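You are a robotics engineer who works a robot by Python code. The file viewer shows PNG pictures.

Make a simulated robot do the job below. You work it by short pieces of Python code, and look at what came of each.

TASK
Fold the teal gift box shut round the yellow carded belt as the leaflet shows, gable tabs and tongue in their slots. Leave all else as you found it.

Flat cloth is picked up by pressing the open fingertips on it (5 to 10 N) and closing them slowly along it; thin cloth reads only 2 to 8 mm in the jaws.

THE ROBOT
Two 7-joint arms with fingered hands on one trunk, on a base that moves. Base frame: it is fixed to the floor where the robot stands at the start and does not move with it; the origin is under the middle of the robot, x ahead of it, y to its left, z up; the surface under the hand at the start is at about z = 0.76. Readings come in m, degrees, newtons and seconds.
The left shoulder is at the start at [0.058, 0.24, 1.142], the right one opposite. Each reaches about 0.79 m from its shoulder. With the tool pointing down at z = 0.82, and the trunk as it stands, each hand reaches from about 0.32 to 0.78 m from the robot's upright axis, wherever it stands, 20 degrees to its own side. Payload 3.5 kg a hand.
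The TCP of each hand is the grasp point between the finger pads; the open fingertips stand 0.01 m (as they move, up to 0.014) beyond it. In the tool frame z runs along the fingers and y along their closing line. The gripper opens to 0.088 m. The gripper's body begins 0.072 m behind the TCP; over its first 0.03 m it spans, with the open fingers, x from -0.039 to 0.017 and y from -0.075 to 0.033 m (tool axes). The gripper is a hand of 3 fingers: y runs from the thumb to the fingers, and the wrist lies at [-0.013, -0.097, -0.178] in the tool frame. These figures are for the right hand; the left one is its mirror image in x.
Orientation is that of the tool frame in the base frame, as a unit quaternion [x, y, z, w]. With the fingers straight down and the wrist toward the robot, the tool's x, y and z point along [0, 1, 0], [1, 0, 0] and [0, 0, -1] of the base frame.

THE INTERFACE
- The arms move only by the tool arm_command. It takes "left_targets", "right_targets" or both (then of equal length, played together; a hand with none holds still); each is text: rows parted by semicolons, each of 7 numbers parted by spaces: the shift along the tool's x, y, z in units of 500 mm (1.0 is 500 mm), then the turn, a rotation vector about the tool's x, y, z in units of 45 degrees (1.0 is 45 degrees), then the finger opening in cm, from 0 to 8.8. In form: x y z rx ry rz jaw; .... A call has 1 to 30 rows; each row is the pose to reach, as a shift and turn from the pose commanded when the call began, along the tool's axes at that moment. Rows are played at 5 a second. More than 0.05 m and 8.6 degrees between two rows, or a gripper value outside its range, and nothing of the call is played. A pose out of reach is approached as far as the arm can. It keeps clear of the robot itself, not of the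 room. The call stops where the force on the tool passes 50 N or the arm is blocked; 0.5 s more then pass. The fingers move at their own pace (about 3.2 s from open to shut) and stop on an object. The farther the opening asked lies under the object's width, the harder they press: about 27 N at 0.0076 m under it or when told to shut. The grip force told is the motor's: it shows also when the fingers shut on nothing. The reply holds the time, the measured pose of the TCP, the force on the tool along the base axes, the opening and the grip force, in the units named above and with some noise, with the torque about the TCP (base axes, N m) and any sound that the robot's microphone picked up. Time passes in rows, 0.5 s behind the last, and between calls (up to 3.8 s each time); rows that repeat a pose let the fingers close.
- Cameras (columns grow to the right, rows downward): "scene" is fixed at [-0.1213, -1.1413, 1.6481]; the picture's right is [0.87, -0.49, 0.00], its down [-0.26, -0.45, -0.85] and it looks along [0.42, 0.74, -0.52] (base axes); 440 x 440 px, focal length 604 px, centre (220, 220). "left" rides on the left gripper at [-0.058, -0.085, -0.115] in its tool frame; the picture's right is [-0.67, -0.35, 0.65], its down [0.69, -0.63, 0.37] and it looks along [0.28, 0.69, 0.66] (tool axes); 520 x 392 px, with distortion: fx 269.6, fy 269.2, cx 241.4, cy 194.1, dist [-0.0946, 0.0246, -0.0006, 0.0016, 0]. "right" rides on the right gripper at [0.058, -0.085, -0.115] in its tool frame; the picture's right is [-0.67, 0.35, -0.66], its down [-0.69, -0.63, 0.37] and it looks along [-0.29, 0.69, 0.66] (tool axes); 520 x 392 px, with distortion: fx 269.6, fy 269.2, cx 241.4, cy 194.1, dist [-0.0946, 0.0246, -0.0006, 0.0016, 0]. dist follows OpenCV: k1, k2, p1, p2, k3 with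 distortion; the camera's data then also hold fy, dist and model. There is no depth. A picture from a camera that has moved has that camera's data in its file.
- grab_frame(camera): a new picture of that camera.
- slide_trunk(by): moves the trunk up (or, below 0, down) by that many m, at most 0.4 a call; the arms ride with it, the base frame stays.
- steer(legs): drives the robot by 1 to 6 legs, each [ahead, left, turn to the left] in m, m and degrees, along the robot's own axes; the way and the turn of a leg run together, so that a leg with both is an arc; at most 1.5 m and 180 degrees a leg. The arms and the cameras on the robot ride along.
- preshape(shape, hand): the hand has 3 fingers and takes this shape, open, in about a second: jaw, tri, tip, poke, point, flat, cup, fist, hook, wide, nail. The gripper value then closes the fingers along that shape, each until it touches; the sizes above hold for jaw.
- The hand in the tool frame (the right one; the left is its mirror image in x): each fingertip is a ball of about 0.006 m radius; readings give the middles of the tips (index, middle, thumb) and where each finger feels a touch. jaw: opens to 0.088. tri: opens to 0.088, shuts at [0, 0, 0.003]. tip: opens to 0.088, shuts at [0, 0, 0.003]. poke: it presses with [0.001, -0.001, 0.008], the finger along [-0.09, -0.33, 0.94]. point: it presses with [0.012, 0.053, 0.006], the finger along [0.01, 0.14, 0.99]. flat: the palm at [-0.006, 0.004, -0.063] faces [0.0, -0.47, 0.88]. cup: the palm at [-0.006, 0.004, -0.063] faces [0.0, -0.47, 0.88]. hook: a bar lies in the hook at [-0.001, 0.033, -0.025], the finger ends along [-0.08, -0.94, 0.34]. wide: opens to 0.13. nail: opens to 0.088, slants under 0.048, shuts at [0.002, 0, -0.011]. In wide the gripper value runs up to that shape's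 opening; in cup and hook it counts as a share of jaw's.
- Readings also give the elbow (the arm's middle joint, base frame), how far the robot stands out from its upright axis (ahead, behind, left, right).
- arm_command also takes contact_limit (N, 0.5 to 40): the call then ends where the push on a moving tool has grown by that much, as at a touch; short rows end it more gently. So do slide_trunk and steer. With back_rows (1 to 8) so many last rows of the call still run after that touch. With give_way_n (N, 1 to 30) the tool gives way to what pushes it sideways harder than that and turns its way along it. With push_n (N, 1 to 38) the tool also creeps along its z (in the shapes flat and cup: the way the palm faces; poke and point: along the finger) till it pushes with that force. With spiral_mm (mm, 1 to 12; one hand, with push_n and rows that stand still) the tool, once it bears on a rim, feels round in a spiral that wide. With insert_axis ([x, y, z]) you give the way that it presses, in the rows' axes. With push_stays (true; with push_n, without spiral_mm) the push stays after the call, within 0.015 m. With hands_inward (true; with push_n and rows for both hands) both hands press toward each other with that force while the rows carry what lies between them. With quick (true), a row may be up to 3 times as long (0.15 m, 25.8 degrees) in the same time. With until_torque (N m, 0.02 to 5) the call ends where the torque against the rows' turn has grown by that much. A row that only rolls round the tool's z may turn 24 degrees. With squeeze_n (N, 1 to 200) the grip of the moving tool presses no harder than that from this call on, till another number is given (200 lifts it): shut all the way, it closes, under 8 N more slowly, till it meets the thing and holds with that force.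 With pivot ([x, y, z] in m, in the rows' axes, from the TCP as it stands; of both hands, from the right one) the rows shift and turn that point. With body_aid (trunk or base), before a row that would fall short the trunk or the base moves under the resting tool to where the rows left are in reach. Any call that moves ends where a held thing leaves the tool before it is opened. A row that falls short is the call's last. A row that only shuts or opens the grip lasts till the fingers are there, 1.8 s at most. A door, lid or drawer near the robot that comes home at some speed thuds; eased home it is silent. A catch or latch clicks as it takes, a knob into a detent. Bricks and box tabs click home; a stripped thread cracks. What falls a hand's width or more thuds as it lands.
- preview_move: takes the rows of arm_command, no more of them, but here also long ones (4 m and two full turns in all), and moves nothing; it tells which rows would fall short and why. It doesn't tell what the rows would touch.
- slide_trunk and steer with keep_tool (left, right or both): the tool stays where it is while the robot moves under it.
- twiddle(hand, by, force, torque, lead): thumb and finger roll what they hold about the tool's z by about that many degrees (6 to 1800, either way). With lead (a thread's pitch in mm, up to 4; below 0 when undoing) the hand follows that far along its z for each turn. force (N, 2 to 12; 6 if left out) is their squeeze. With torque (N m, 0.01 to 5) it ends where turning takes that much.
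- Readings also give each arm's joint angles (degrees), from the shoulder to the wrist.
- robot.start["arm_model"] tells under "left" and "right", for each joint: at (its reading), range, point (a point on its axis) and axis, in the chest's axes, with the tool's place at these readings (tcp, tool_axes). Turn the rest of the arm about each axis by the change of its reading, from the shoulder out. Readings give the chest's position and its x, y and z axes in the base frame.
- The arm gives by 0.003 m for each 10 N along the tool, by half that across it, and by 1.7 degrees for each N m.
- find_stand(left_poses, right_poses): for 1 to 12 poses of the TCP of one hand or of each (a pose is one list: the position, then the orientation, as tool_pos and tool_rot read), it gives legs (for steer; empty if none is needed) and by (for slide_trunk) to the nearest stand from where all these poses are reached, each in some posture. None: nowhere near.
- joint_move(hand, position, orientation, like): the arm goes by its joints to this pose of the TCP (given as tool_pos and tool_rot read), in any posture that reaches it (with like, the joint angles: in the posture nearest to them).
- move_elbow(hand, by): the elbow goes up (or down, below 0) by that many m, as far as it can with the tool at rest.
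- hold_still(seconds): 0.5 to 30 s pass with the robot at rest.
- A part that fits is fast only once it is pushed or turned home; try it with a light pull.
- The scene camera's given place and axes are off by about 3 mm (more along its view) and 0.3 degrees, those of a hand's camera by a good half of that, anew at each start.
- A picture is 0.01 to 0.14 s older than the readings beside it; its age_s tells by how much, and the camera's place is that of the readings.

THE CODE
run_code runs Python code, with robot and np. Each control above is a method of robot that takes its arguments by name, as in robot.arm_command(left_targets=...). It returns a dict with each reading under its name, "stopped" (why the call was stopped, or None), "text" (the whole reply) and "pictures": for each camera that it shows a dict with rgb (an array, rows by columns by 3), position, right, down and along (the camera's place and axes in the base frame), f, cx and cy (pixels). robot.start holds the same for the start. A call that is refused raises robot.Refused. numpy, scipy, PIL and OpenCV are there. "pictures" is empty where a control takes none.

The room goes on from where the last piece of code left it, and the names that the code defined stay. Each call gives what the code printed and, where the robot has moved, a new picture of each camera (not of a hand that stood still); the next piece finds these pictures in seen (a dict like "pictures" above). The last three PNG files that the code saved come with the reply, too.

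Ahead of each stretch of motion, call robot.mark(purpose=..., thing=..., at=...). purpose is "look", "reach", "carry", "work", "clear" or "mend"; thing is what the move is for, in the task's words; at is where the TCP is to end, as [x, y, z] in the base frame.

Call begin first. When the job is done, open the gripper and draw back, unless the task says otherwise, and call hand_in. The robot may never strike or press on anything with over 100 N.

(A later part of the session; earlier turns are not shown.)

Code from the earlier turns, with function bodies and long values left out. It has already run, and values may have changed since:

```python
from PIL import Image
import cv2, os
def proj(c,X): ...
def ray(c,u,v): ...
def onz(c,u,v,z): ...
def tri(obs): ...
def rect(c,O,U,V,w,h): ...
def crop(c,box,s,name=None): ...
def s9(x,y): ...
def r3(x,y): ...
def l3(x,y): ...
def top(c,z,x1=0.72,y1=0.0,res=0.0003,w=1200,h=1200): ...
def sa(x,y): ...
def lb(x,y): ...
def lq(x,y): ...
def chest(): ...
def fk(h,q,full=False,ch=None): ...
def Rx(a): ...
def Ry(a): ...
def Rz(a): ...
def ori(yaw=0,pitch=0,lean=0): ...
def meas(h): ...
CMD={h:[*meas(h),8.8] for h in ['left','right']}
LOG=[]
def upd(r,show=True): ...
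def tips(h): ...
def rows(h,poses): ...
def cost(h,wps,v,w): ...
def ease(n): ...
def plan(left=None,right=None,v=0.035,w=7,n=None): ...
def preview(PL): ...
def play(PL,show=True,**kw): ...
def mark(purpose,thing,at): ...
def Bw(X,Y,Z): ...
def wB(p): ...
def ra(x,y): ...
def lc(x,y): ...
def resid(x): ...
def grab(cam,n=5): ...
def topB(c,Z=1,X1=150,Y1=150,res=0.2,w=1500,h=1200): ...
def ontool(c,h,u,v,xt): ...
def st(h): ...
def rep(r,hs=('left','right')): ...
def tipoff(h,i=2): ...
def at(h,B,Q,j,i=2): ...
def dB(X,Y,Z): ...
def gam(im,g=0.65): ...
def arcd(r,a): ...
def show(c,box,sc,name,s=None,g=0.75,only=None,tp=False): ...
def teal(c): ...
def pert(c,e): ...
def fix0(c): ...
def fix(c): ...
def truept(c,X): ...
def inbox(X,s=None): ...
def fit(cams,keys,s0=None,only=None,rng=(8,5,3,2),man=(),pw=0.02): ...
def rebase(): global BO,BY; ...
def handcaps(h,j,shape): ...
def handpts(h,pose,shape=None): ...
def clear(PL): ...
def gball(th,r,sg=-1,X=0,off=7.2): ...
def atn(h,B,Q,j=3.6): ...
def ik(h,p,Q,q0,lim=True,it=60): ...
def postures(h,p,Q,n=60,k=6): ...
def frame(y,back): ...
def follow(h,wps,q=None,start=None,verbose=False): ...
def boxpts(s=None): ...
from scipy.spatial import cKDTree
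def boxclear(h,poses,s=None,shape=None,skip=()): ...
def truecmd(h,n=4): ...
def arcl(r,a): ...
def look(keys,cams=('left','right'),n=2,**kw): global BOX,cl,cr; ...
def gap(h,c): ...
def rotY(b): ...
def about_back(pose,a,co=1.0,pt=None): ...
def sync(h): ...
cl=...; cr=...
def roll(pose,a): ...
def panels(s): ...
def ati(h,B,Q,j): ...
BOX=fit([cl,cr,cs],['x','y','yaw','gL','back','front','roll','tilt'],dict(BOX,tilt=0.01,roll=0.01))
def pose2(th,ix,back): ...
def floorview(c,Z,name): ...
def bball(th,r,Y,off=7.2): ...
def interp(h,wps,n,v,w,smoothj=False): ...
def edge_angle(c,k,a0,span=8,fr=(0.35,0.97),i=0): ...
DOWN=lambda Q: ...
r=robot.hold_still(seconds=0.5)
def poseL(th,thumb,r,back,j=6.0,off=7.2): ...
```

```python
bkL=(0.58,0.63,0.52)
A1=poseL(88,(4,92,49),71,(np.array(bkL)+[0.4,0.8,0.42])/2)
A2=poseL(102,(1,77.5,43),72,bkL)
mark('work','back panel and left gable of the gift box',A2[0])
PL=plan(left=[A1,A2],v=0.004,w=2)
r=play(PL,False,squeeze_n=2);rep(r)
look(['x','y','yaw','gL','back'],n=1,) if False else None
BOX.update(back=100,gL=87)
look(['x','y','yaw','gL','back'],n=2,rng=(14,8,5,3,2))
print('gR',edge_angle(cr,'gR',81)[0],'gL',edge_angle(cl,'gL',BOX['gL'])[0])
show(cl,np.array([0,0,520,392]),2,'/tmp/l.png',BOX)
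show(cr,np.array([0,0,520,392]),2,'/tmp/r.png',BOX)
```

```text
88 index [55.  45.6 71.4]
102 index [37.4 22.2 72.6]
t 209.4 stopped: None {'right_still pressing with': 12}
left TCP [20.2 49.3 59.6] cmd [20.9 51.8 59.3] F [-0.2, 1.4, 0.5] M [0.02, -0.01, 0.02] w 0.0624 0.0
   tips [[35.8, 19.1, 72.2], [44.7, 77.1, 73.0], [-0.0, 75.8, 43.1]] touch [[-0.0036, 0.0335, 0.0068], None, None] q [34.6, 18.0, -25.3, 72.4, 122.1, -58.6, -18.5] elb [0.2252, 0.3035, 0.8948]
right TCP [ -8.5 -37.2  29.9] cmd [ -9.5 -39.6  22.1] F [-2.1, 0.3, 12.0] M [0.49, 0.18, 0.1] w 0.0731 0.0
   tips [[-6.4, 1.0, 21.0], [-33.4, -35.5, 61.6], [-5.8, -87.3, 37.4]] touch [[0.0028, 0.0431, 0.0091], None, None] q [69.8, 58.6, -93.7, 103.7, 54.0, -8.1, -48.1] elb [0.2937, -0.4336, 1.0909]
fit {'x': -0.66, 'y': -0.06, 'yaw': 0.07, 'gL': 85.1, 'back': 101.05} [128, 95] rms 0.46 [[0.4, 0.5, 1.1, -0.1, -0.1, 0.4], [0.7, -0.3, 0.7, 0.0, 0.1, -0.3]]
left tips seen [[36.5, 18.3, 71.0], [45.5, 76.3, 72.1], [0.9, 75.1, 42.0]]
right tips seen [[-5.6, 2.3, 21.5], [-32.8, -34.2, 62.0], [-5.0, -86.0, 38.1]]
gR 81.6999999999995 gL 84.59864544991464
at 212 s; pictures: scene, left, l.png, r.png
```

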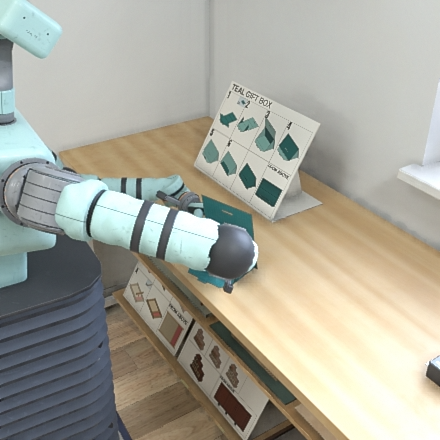

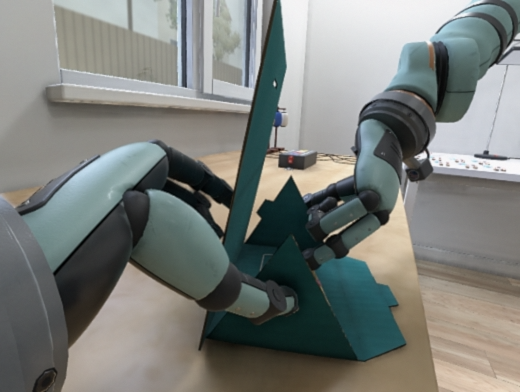

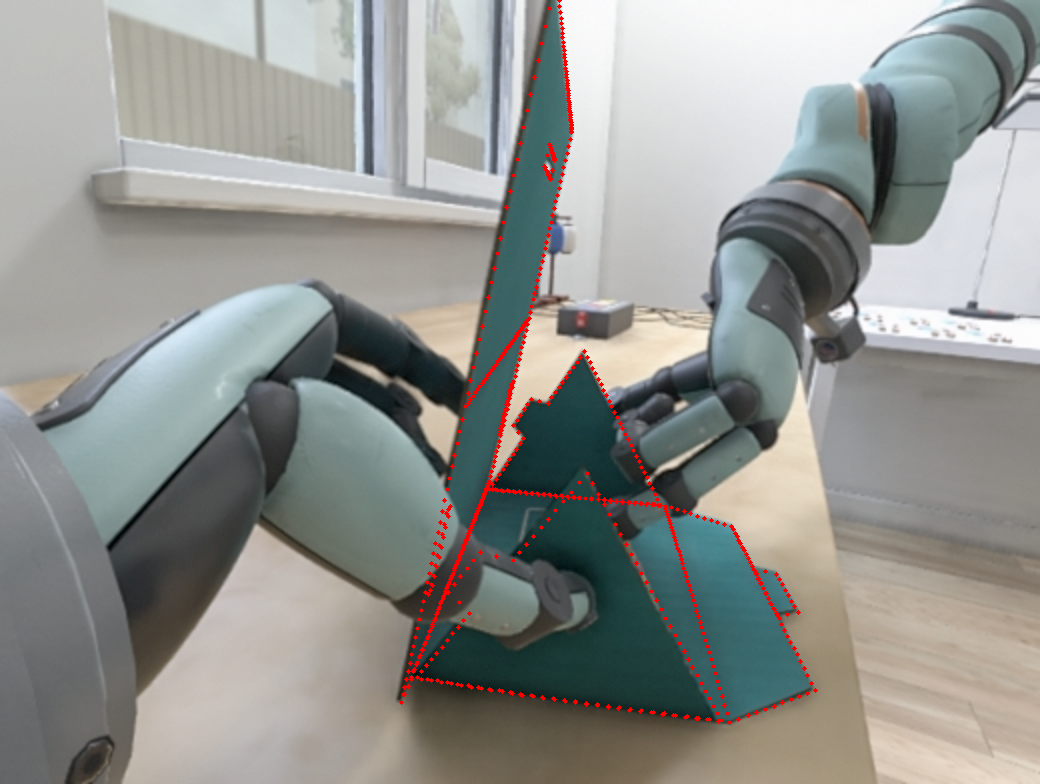

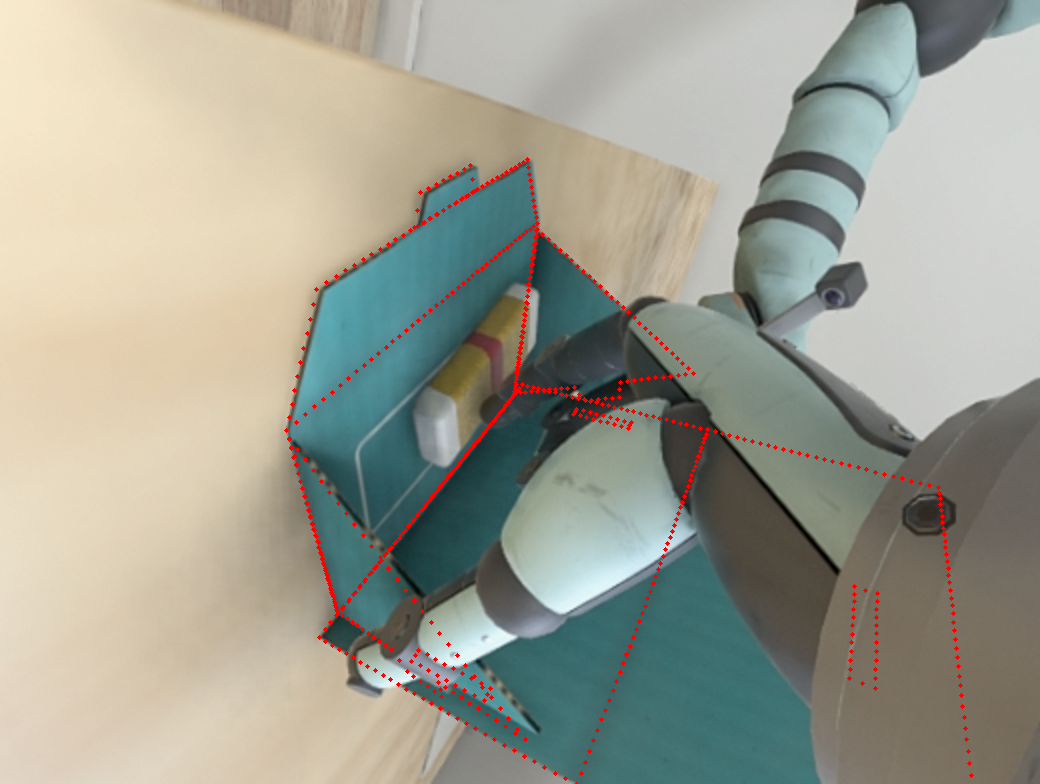

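```python
cr=grab('right',4);BOX=fit([cl,cr],['x','y','yaw'],BOX)
BOX['gR']=edge_angle(cr,'gR',81)[0];print(BOX)
show(cr,np.array([140,110,330,290]),5,'/tmp/r.png',None,g=0.6)
show(cr,np.array([130,200,310,390]),5,'/tmp/r2.png',BOX,g=0.6,only=['gR','sR','back'])
floorview(cr,14,'/tmp/f.png')
```

```text
fit {'x': -0.53, 'y': -0.16, 'yaw': 0.11} [128, 99] rms 0.46 [[0.3, 0.5, 1.2, -0.1, -0.1, 0.4], [0.7, -0.4, 0.8, 0.1, 0.1, -0.2]]
{'x': np.float64(-0.5270126359218736), 'y': np.float64(-0.16162527983994324), 'yaw': np.float64(0.10588172781604142), 'gR': np.float64(81.8999999999995), 'gL': np.float64(85.09864544991507), 'back': np.float64(101.0477790203258), 'front': np.float64(-0.5407848181013107), 'flap': 0, 'tong': 0, 'roll': 0, 'tilt': 0}
at 216 s; pictures: r.png, r2.png, f.png
```

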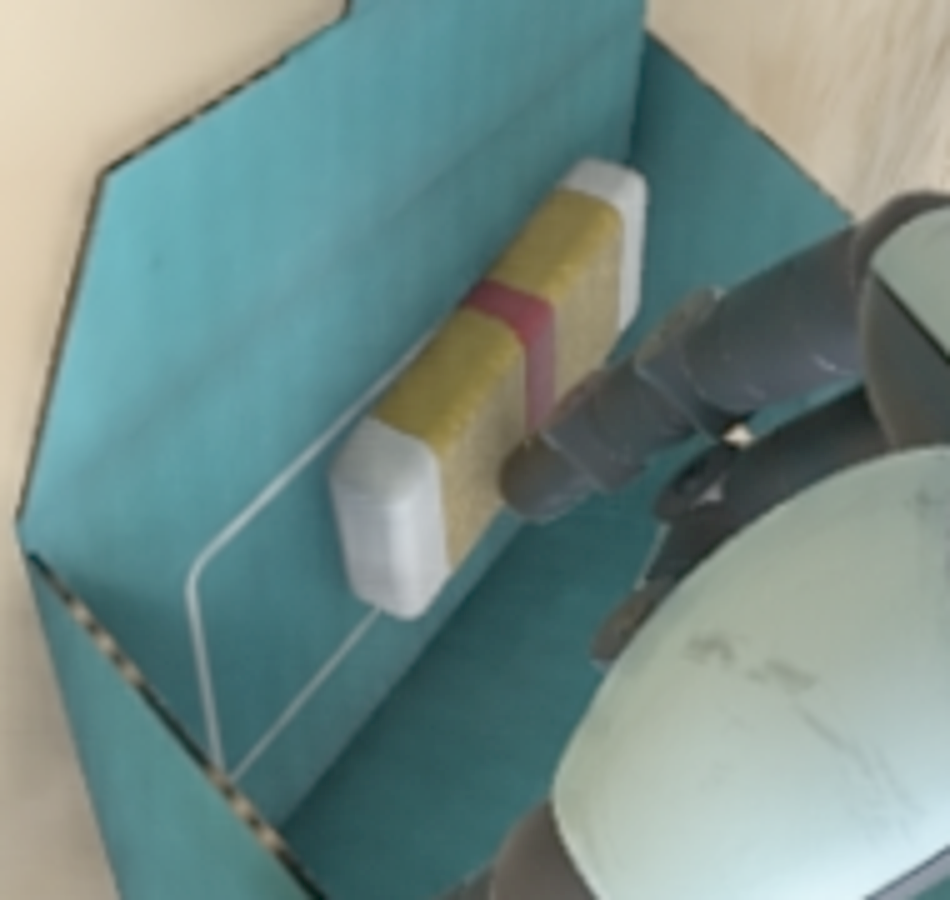

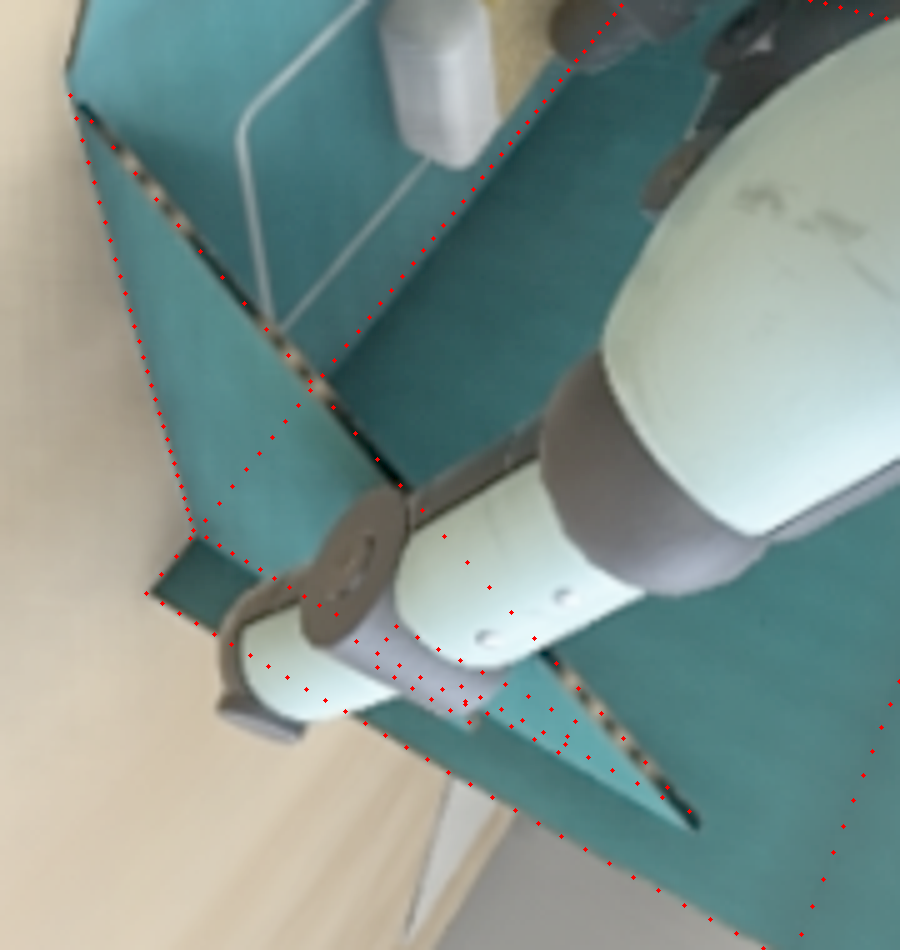

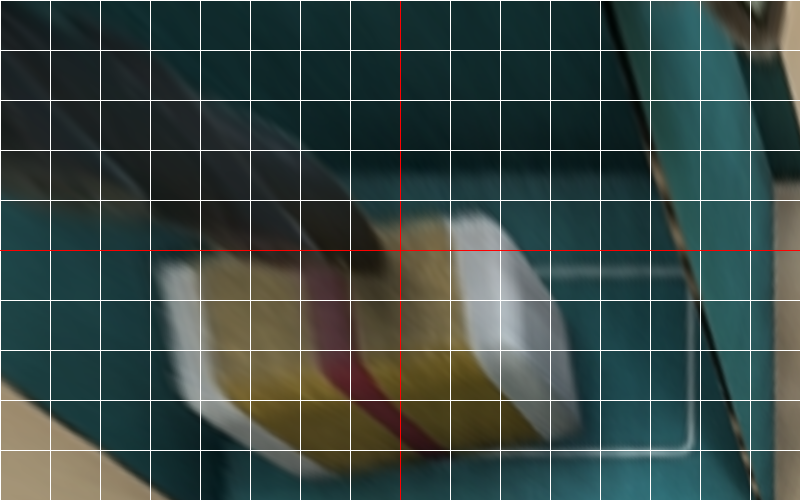

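```python
sync('right')
p,Q,j=CMD['right'];T=(p+Q[:,1]*0.0032,Q,8.1)
mark('work','right gable of the gift box',T[0])
PL=plan(right=[T],n=4)
r=play(PL,False,push_n=11,push_stays=True,insert_axis=DOWN(Q),squeeze_n=2);rep(r)
look(['x','y','yaw','gL','back'],n=2)
BOX['gR']=edge_angle(cr,'gR',88)[0]
print('gR',BOX['gR'],'gL',edge_angle(cl,'gL',BOX['gL'])[0])
show(cr,np.array([110,60,440,392]),3,'/tmp/r.png',BOX,g=0.6)
```

```text
right true cmd [ -9.5 -39.8  24.2] mine [ -9.5 -39.6  22.1] meas [ -8.5 -37.2  29.9]
right true cmd [ -9.1 -36.9  24.9] mine [ -9.6 -36.7  23.7] meas [ -9.2 -35.3  28.4]
t 224.7 stopped: None {'right_still pressing with': 11}
left TCP [20.  49.  59.4] cmd [20.9 51.8 59.3] F [0.3, 0.1, -0.3] M [0.0, 0.01, 0.0] w 0.0612 0.0
   tips [[36.2, 20.3, 72.4], [44.4, 76.9, 72.9], [-0.3, 75.5, 43.1]] touch [[-0.0019, 0.0331, 0.0083], None, None] q [34.6, 18.0, -25.4, 72.4, 122.0, -58.6, -18.5] elb [0.2252, 0.3035, 0.8948]
right TCP [ -9.2 -35.3  28.4] cmd [ -9.1 -36.9  24.9] F [-0.5, -2.0, 12.4] M [0.45, 0.12, 0.05] w 0.0746 0.1
   tips [[-6.2, -1.2, 19.4], [-34.2, -33.5, 60.0], [-6.6, -82.4, 34.9]] touch [[0.0014, 0.0387, 0.0104], None, None] q [69.0, 58.5, -92.6, 104.0, 53.4, -9.3, -47.5] elb [0.2952, -0.4304, 1.0878]
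fit {'x': -1.93, 'y': -1.31, 'yaw': 0.31, 'gL': 85.41, 'back': 101.42} [126, 100] rms 0.45 [[0.0, 0.3, 1.2, -0.0, -0.2, 0.4], [0.8, -0.6, 0.5, 0.1, 0.1, -0.2]]
left tips seen [[39.1, 20.5, 71.6], [47.5, 77.0, 72.3], [3.0, 75.9, 42.1]]
right tips seen [[-4.6, 1.6, 19.9], [-32.8, -30.6, 60.5], [-5.2, -79.6, 35.5]]
gR 87.59999999999957 gL 84.70770663239274
at 227 s; pictures: scene, r.png
```

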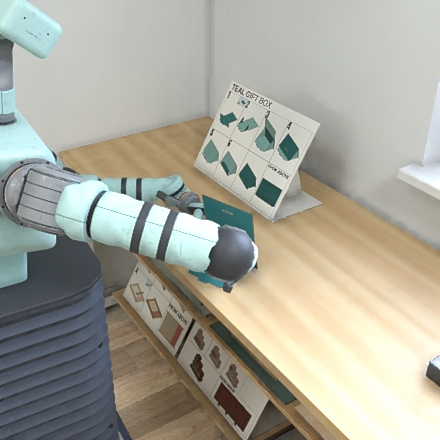

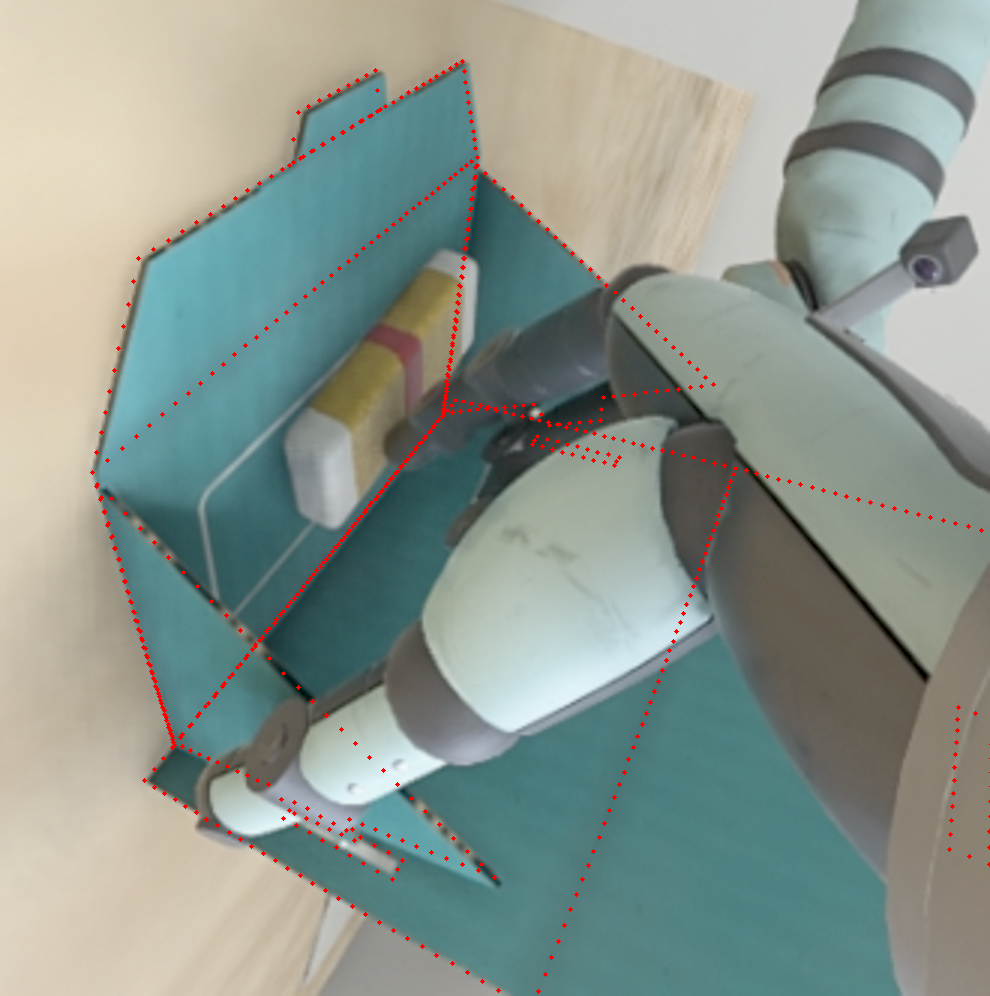

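```python
p,Q,j=CMD['right'];T=(p+dB(0,2.0,0),Q,j)
r=play(plan(right=[T],n=2),False,push_n=11,push_stays=True,insert_axis=DOWN(Q))
p,Q,j=CMD['left'];T=(p+dB(-6,-3.8,-0.5),Q,j)
mark('work','back panel and left gable of the gift box',T[0])
r=play(plan(left=[T],n=4),False);rep(r)
def gl():
    look(['x','y','yaw','gL','back'],n=3)
    BOX['gR']=edge_angle(cr,'gR',89)[0]
    print('gR',round(BOX['gR'],1),'gL',round(edge_angle(cl,'gL',BOX['gL'])[0],1))
BOX.update(back=106,gL=89.5);gl()
show(cr,np.array([130,230,310,392]),6,'/tmp/r.png',BOX,g=0.6,only=['gR','sR','back'])
show(cl,np.array([160,130,420,392]),4,'/tmp/l.png',BOX,g=0.6,only=['gR','gL','back','flap'])
```

```text
right true cmd [ -9.4 -35.2  24. ] mine [ -9.1 -34.9  24.9] meas [ -9.3 -34.5  28.2]
t 230.0 stopped: None {'right_still pressing with': 11}
left TCP [13.6 44.4 58. ] cmd [14.9 48.  58.8] F [1.0, 0.6, -0.2] M [0.04, 0.01, 0.01] w 0.0599 0.1
   tips [[29.8, 15.7, 71.0], [37.9, 72.2, 71.5], [-6.8, 70.9, 41.7]] touch [[-0.0015, 0.0324, 0.0066], None, None] q [33.9, 17.7, -26.0, 73.7, 120.8, -57.5, -18.1] elb [0.2159, 0.299, 0.8927]
right TCP [ -8.9 -34.2  28.4] cmd [ -9.4 -35.2  24. ] F [0.9, -0.9, 11.7] M [0.38, 0.11, -0.04] w 0.0713 0.1
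   tips [[-7.2, 0.1, 19.2], [-33.8, -32.3, 60.1], [-6.8, -80.6, 34.9]] touch [[0.0026, 0.039, 0.0093], None, None] q [68.7, 58.4, -91.9, 104.3, 53.3, -10.4, -46.9] elb [0.2941, -0.4273, 1.086]
fit {'x': -1.51, 'y': -1.24, 'yaw': 0.23, 'gL': 89.21, 'back': 106.95} [117, 98] rms 0.48 [[0.1, 0.4, 1.3, -0.0, -0.2, 0.3], [0.8, -0.6, 0.6, 0.1, 0.1, -0.2]]
left tips seen [[31.9, 15.8, 70.1], [40.2, 72.3, 70.8], [-4.4, 71.1, 40.7]]
right tips seen [[-5.9, 2.9, 19.8], [-32.7, -29.4, 60.7], [-5.6, -77.8, 35.6]]
gR 89.4 gL 90.8
at 231 s; pictures: scene, left, r.png, l.png
```

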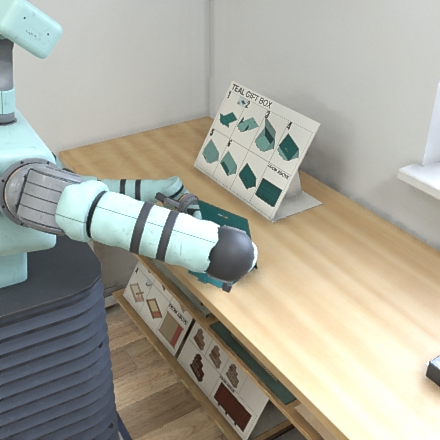

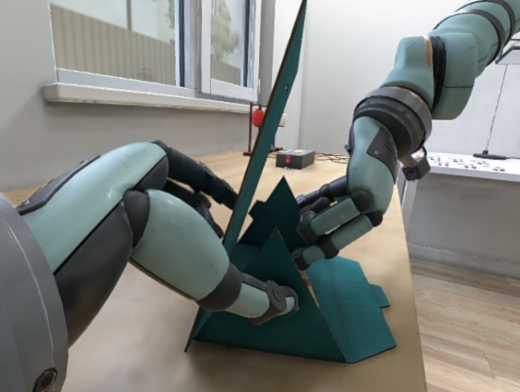

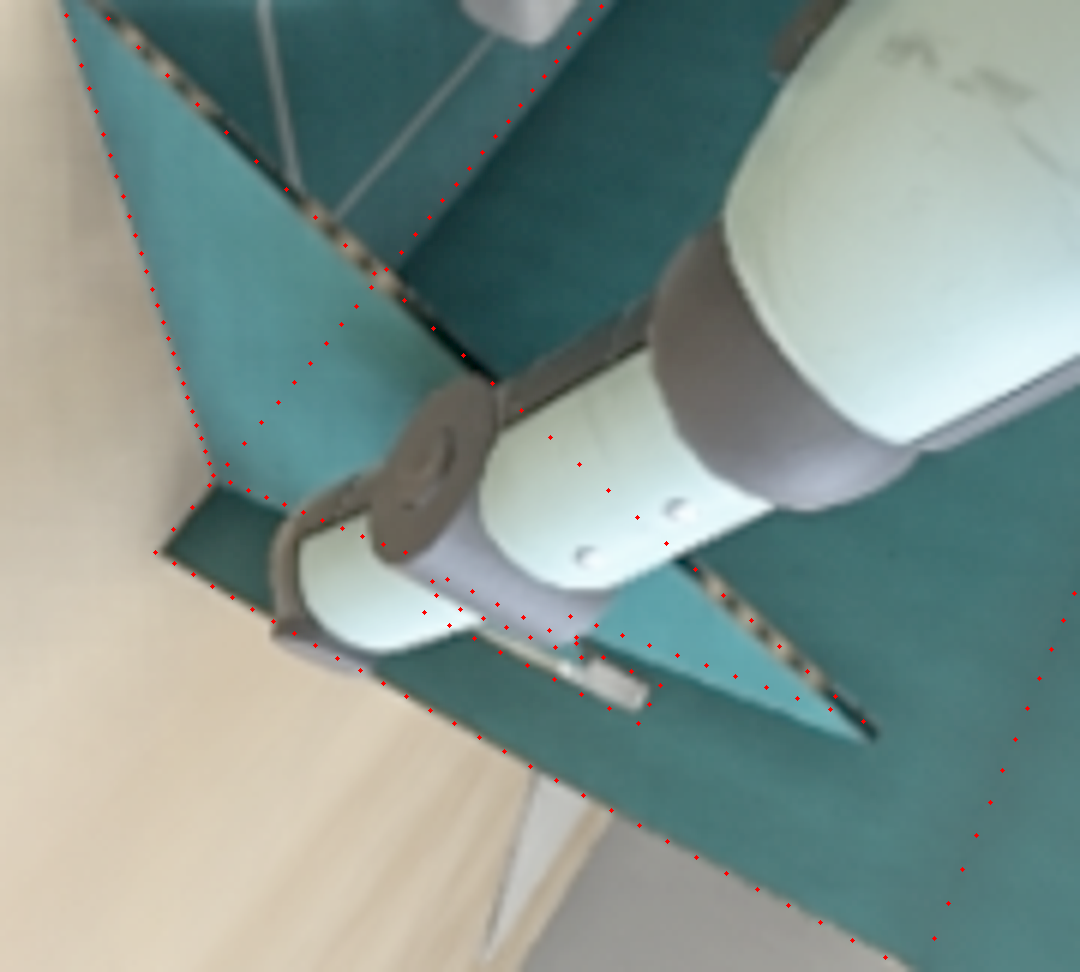

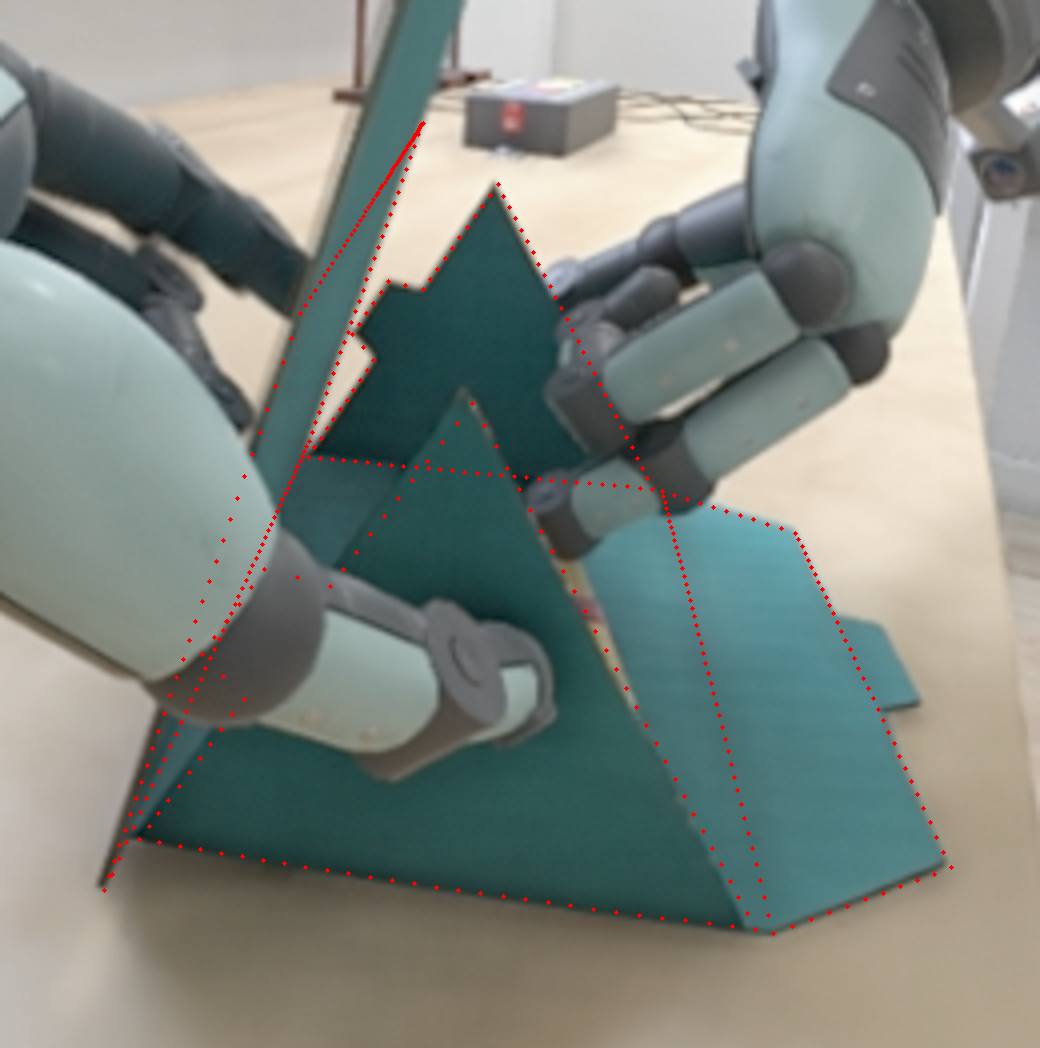

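```python
p,Q,j=CMD['left'];T=(p+dB(-9,0.4,-4),Q,j)
mark('work','back panel onto the gable tabs',T[0])
r=play(plan(left=[T],n=7),False);rep(r)
BOX.update(back=114);gl()
show(cr,np.array([130,230,310,392]),6,'/tmp/r.png',BOX,g=0.6,only=['gR','sR','back'])
show(cl,np.array([160,130,420,392]),4,'/tmp/l.png',BOX,g=0.6,only=['gR','gL','back','flap'])
```

```text
t 232.8 stopped: None {'right_still pressing with': 11}
left TCP [ 8.  47.2 56.1] cmd [ 5.9 48.4 54.8] F [5.4, 3.2, 3.3] M [-0.07, 0.02, 0.12] w 0.0625 0.0
   tips [[25.8, 17.0, 69.2], [32.4, 75.1, 69.4], [-12.5, 73.5, 39.7]] touch [[-0.0006, 0.0341, 0.0058], [0.0064, -0.0012, -0.0222], None] q [32.8, 17.6, -26.1, 74.8, 120.3, -56.8, -18.3] elb [0.2136, 0.2988, 0.888]
right TCP [ -9.1 -33.9  28.2] cmd [ -9.4 -35.2  24. ] F [-1.8, -3.4, 11.2] M [0.38, 0.13, 0.06] w 0.0714 0.1
   tips [[-7.5, 0.5, 19.0], [-34.0, -32.0, 59.9], [-7.0, -80.3, 34.6]] touch [[0.0028, 0.0387, 0.0097], None, None] q [68.9, 58.5, -92.2, 104.5, 53.4, -10.2, -47.0] elb [0.2952, -0.4321, 1.0897]
fit {'x': -1.46, 'y': -0.84, 'yaw': 1.05, 'gL': 87.94, 'back': 108.33} [127, 94] rms 0.47 [[-0.1, 0.3, 0.8, -0.1, -0.2, 0.3], [0.0, -0.6, 0.5, 0.1, 0.0, -0.2]]
left tips seen [[28.3, 16.8, 68.4], [35.8, 74.8, 68.8], [-8.8, 74.1, 38.8]]
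right tips seen [[-6.4, 2.3, 18.7], [-33.5, -29.7, 59.6], [-7.2, -78.4, 34.4]]
gR 88.9 gL 88.8
at 234 s; pictures: scene, left, r.png, l.png
```

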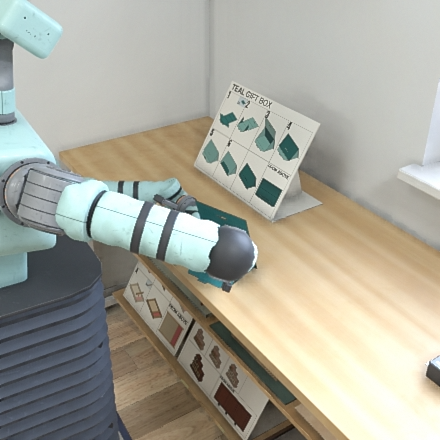

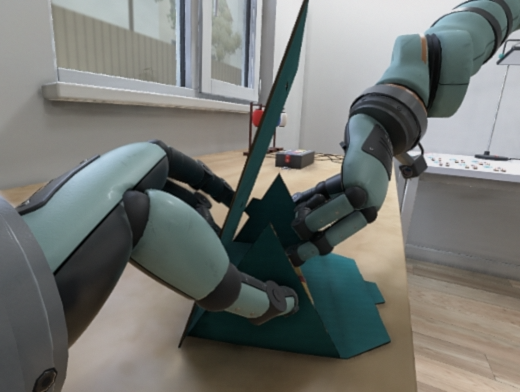

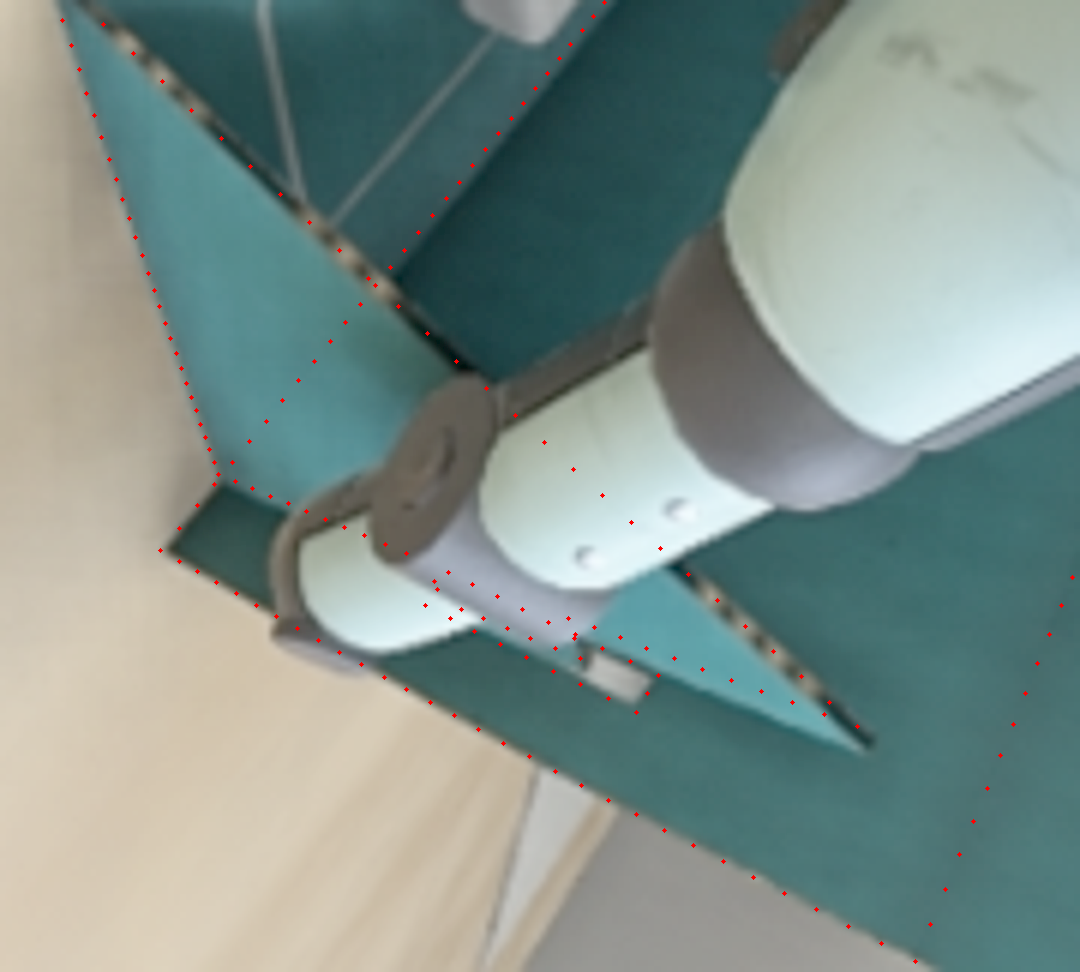

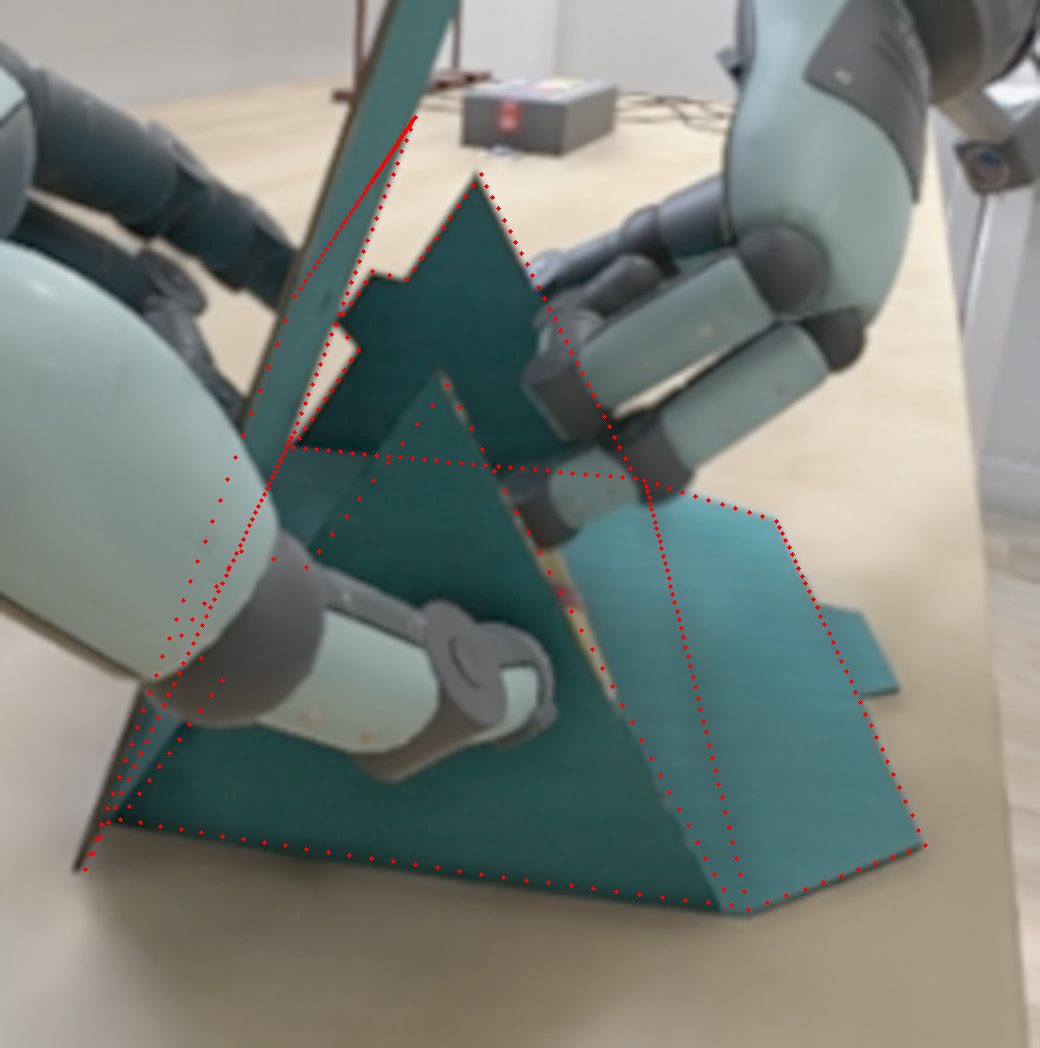

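```python
e_=cr['e'];cr=grab('right',10);cr['e']=e_
show(cr,np.array([195,315,255,360]),16,'/tmp/r.png',None,g=0.6)
e_=cl['e'];cl=grab('left',10);cl['e']=e_
show(cl,np.array([165,180,285,360]),6,'/tmp/l.png',None,g=0.5)
print(inbox(fix(cr)['position']),inbox(fix(cl)['position']))
cs_=grab('scene',6);u=proj(fix(cs_),Bw(20,-65,30)[None])[0]
show(cs_,np.array([int(u[0])-60,int(u[1])-80,int(u[0])+60,int(u[1])+40]),8,'/tmp/s.png')
```

```text
[-135.40447192 -112.48681212   77.11332804] [ -4.38481978 185.75436164 121.70689267]
at 234 s; pictures: r.png, l.png, s.png
```

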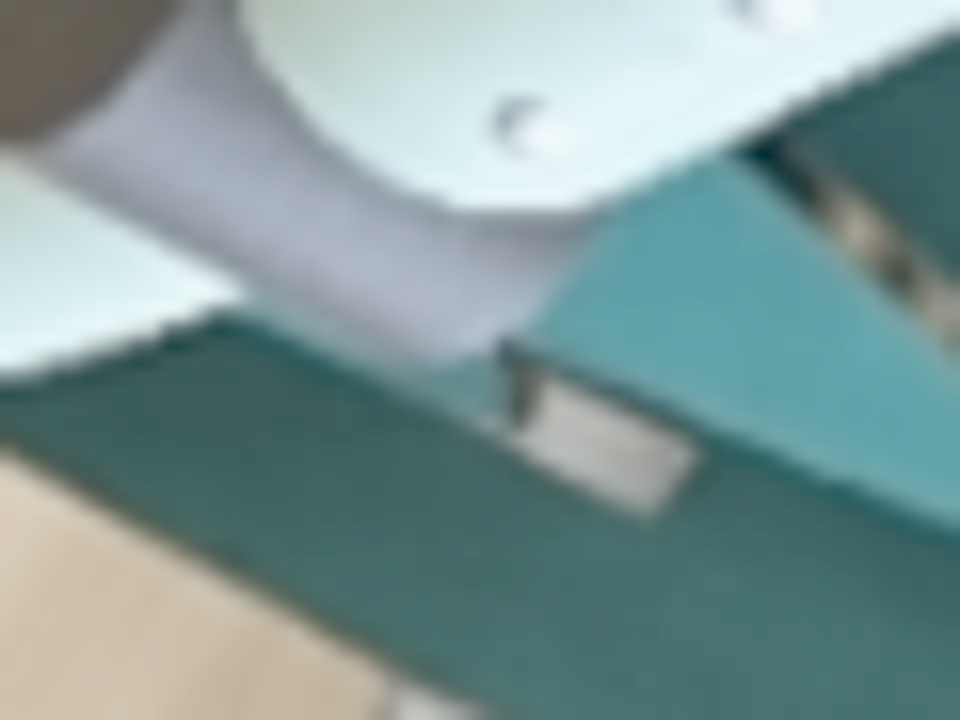

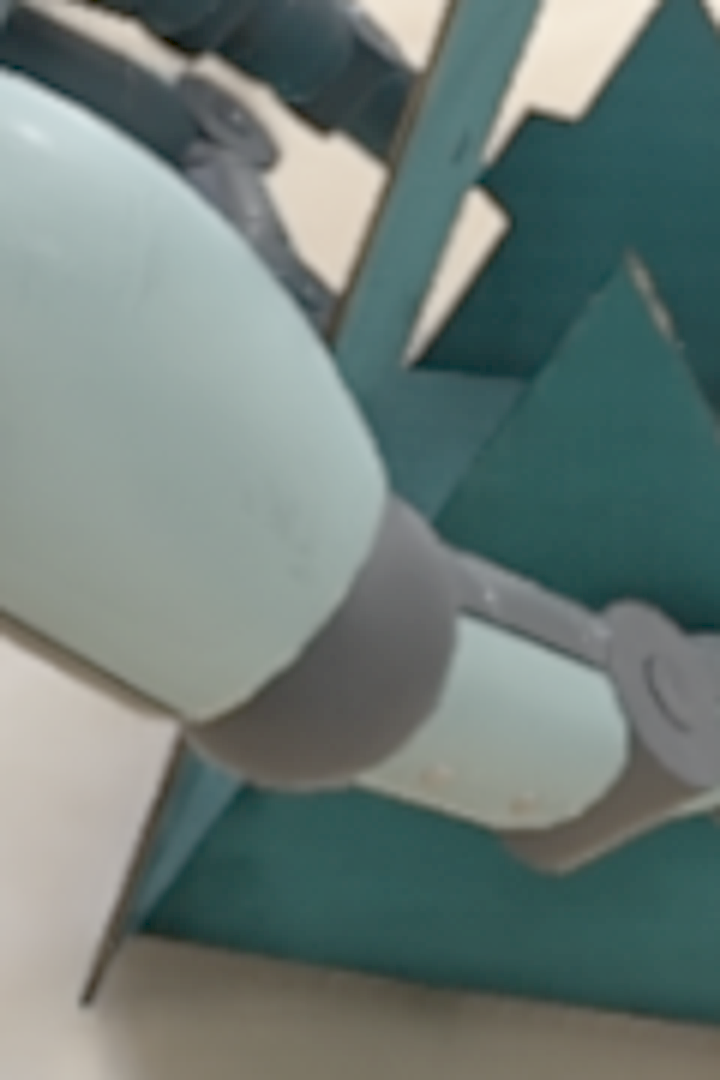

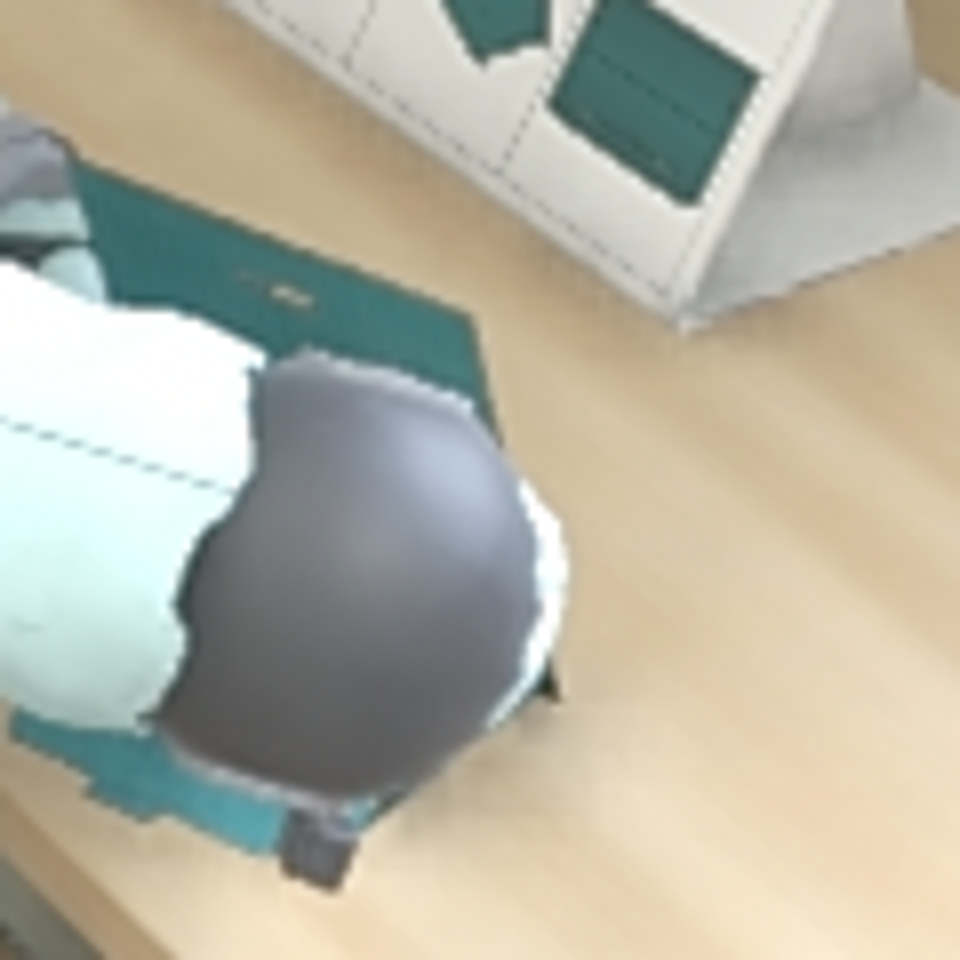

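```python
p,Q,j=CMD['left'];T=(p+dB(6.5,-1.0,3),Q,j)
mark('mend','right gable tab to its slot',T[0])
r=play(plan(left=[T],n=3),False)
sync('right')
p,Q,j=CMD['right'];T=(p+dB(0,1.8,0),Q,j)
r=play(plan(right=[T],n=2),False,push_n=11,push_stays=True,insert_axis=DOWN(Q));rep(r)
BOX.update(back=107.5);gl()
show(cr,np.array([195,315,255,360]),16,'/tmp/r.png',None,g=0.6)
```

```text
right true cmd [ -9.1 -35.3  25.1] mine [ -9.4 -35.2  24. ] meas [ -9.1 -34.5  28.1]
right true cmd [ -8.5 -32.1  25.2] mine [ -9.1 -33.5  25.1] meas [ -9.1 -32.2  31.1]
t 237.0 stopped: None {'right_still pressing with': 11}
left TCP [12.4 43.9 57.6] cmd [12.4 47.4 57.8] F [0.2, 0.9, 0.2] M [-0.01, 0.02, -0.02] w 0.06 0.1
   tips [[28.0, 15.7, 70.6], [37.9, 72.5, 71.4], [-8.3, 70.0, 40.2]] touch [[-0.0026, 0.0322, 0.0076], None, None] q [33.8, 17.4, -26.0, 73.5, 120.7, -57.4, -18.4] elb [0.2195, 0.2994, 0.8932]
right TCP [ -9.1 -32.2  31.1] cmd [ -8.5 -32.1  25.2] F [-1.6, -4.3, 12.1] M [0.36, 0.11, 0.07] w 0.0734 0.0
   tips [[-7.5, 0.6, 22.3], [-34.0, -30.3, 62.8], [-6.9, -78.6, 37.5]] touch [[0.003, 0.0383, 0.0096], None, None] q [68.6, 58.2, -91.8, 104.5, 53.3, -10.7, -46.7] elb [0.2943, -0.4309, 1.0847]
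fit {'x': -3.15, 'y': -0.18, 'yaw': 0.93, 'gL': 90.39, 'back': 107.57} [127, 94] rms 0.47 [[0.1, 0.6, 1.2, -0.1, -0.2, 0.4], [0.6, -0.5, 0.5, 0.1, 0.1, -0.2]]
left tips seen [[32.0, 14.7, 69.3], [42.8, 71.2, 70.4], [-3.3, 69.6, 38.9]]
right tips seen [[-4.5, 2.2, 22.8], [-31.6, -28.4, 63.3], [-5.1, -77.0, 38.1]]
gR 90.8 gL 91.8
at 239 s; pictures: scene, left, r.png
```

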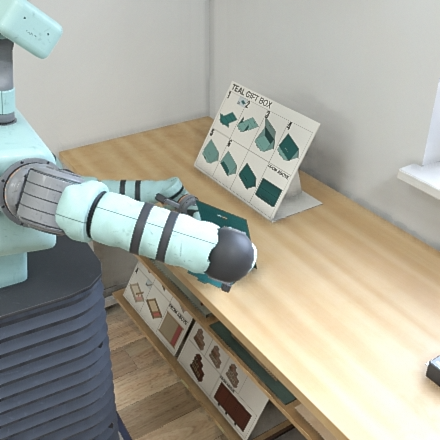

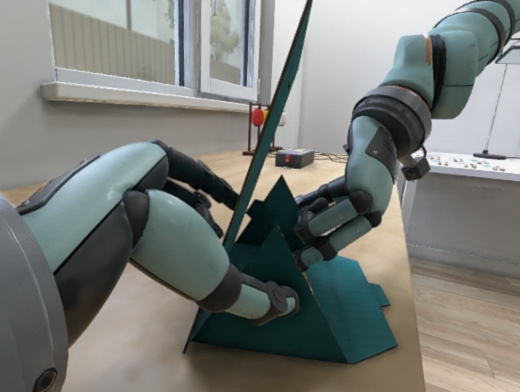

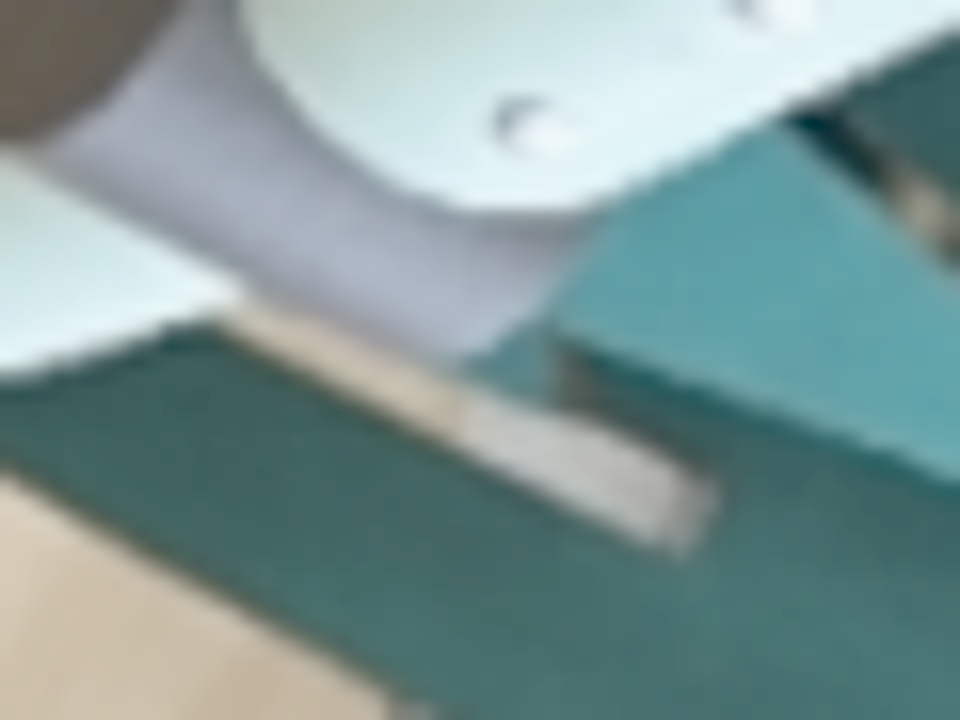

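```python
e_=cl['e'];cl=grab('left',10);cl['e']=e_
e_=cr['e'];cr=grab('right',8);cr['e']=e_
def marks(c,box,sc,name,Xs,g=0.55):
    im=np.ascontiguousarray(np.asarray(gam(crop(c,box,sc),g))).copy()
    for q in (proj(fix(c),np.array(Xs))+.5-box[:2])*sc: cv2.circle(im,(int(q[0]),int(q[1])),2,(255,0,0),-1)
    Image.fromarray(im).save(name)
Xs=[panels(dict(BOX,gL=a))['gL'][1] for a in (86,88,90,92,94)]+[panels(BOX)['gR'][i] for i in range(7)]
marks(cl,np.array([245,165,305,245]),12,'/tmp/l.png',Xs)
Xs=[]
for a in (86,90,94):
    V=panels(dict(BOX,gL=a))['gL'];Xs+=[V[0]+f*(V[1]-V[0]) for f in np.linspace(0,1,12)]
marks(cr,np.array([255,100,335,170]),12,'/tmp/r.png',Xs)
Xs=[panels(BOX)['gL'][i] for i in (0,6)]+[panels(BOX)['back'][0]]+list(panels(BOX)['flap'])
marks(cl,np.array([170,290,410,380]),5,'/tmp/l2.png',Xs)
```

```text
at 239 s; pictures: l.png, r.png, l2.png
```

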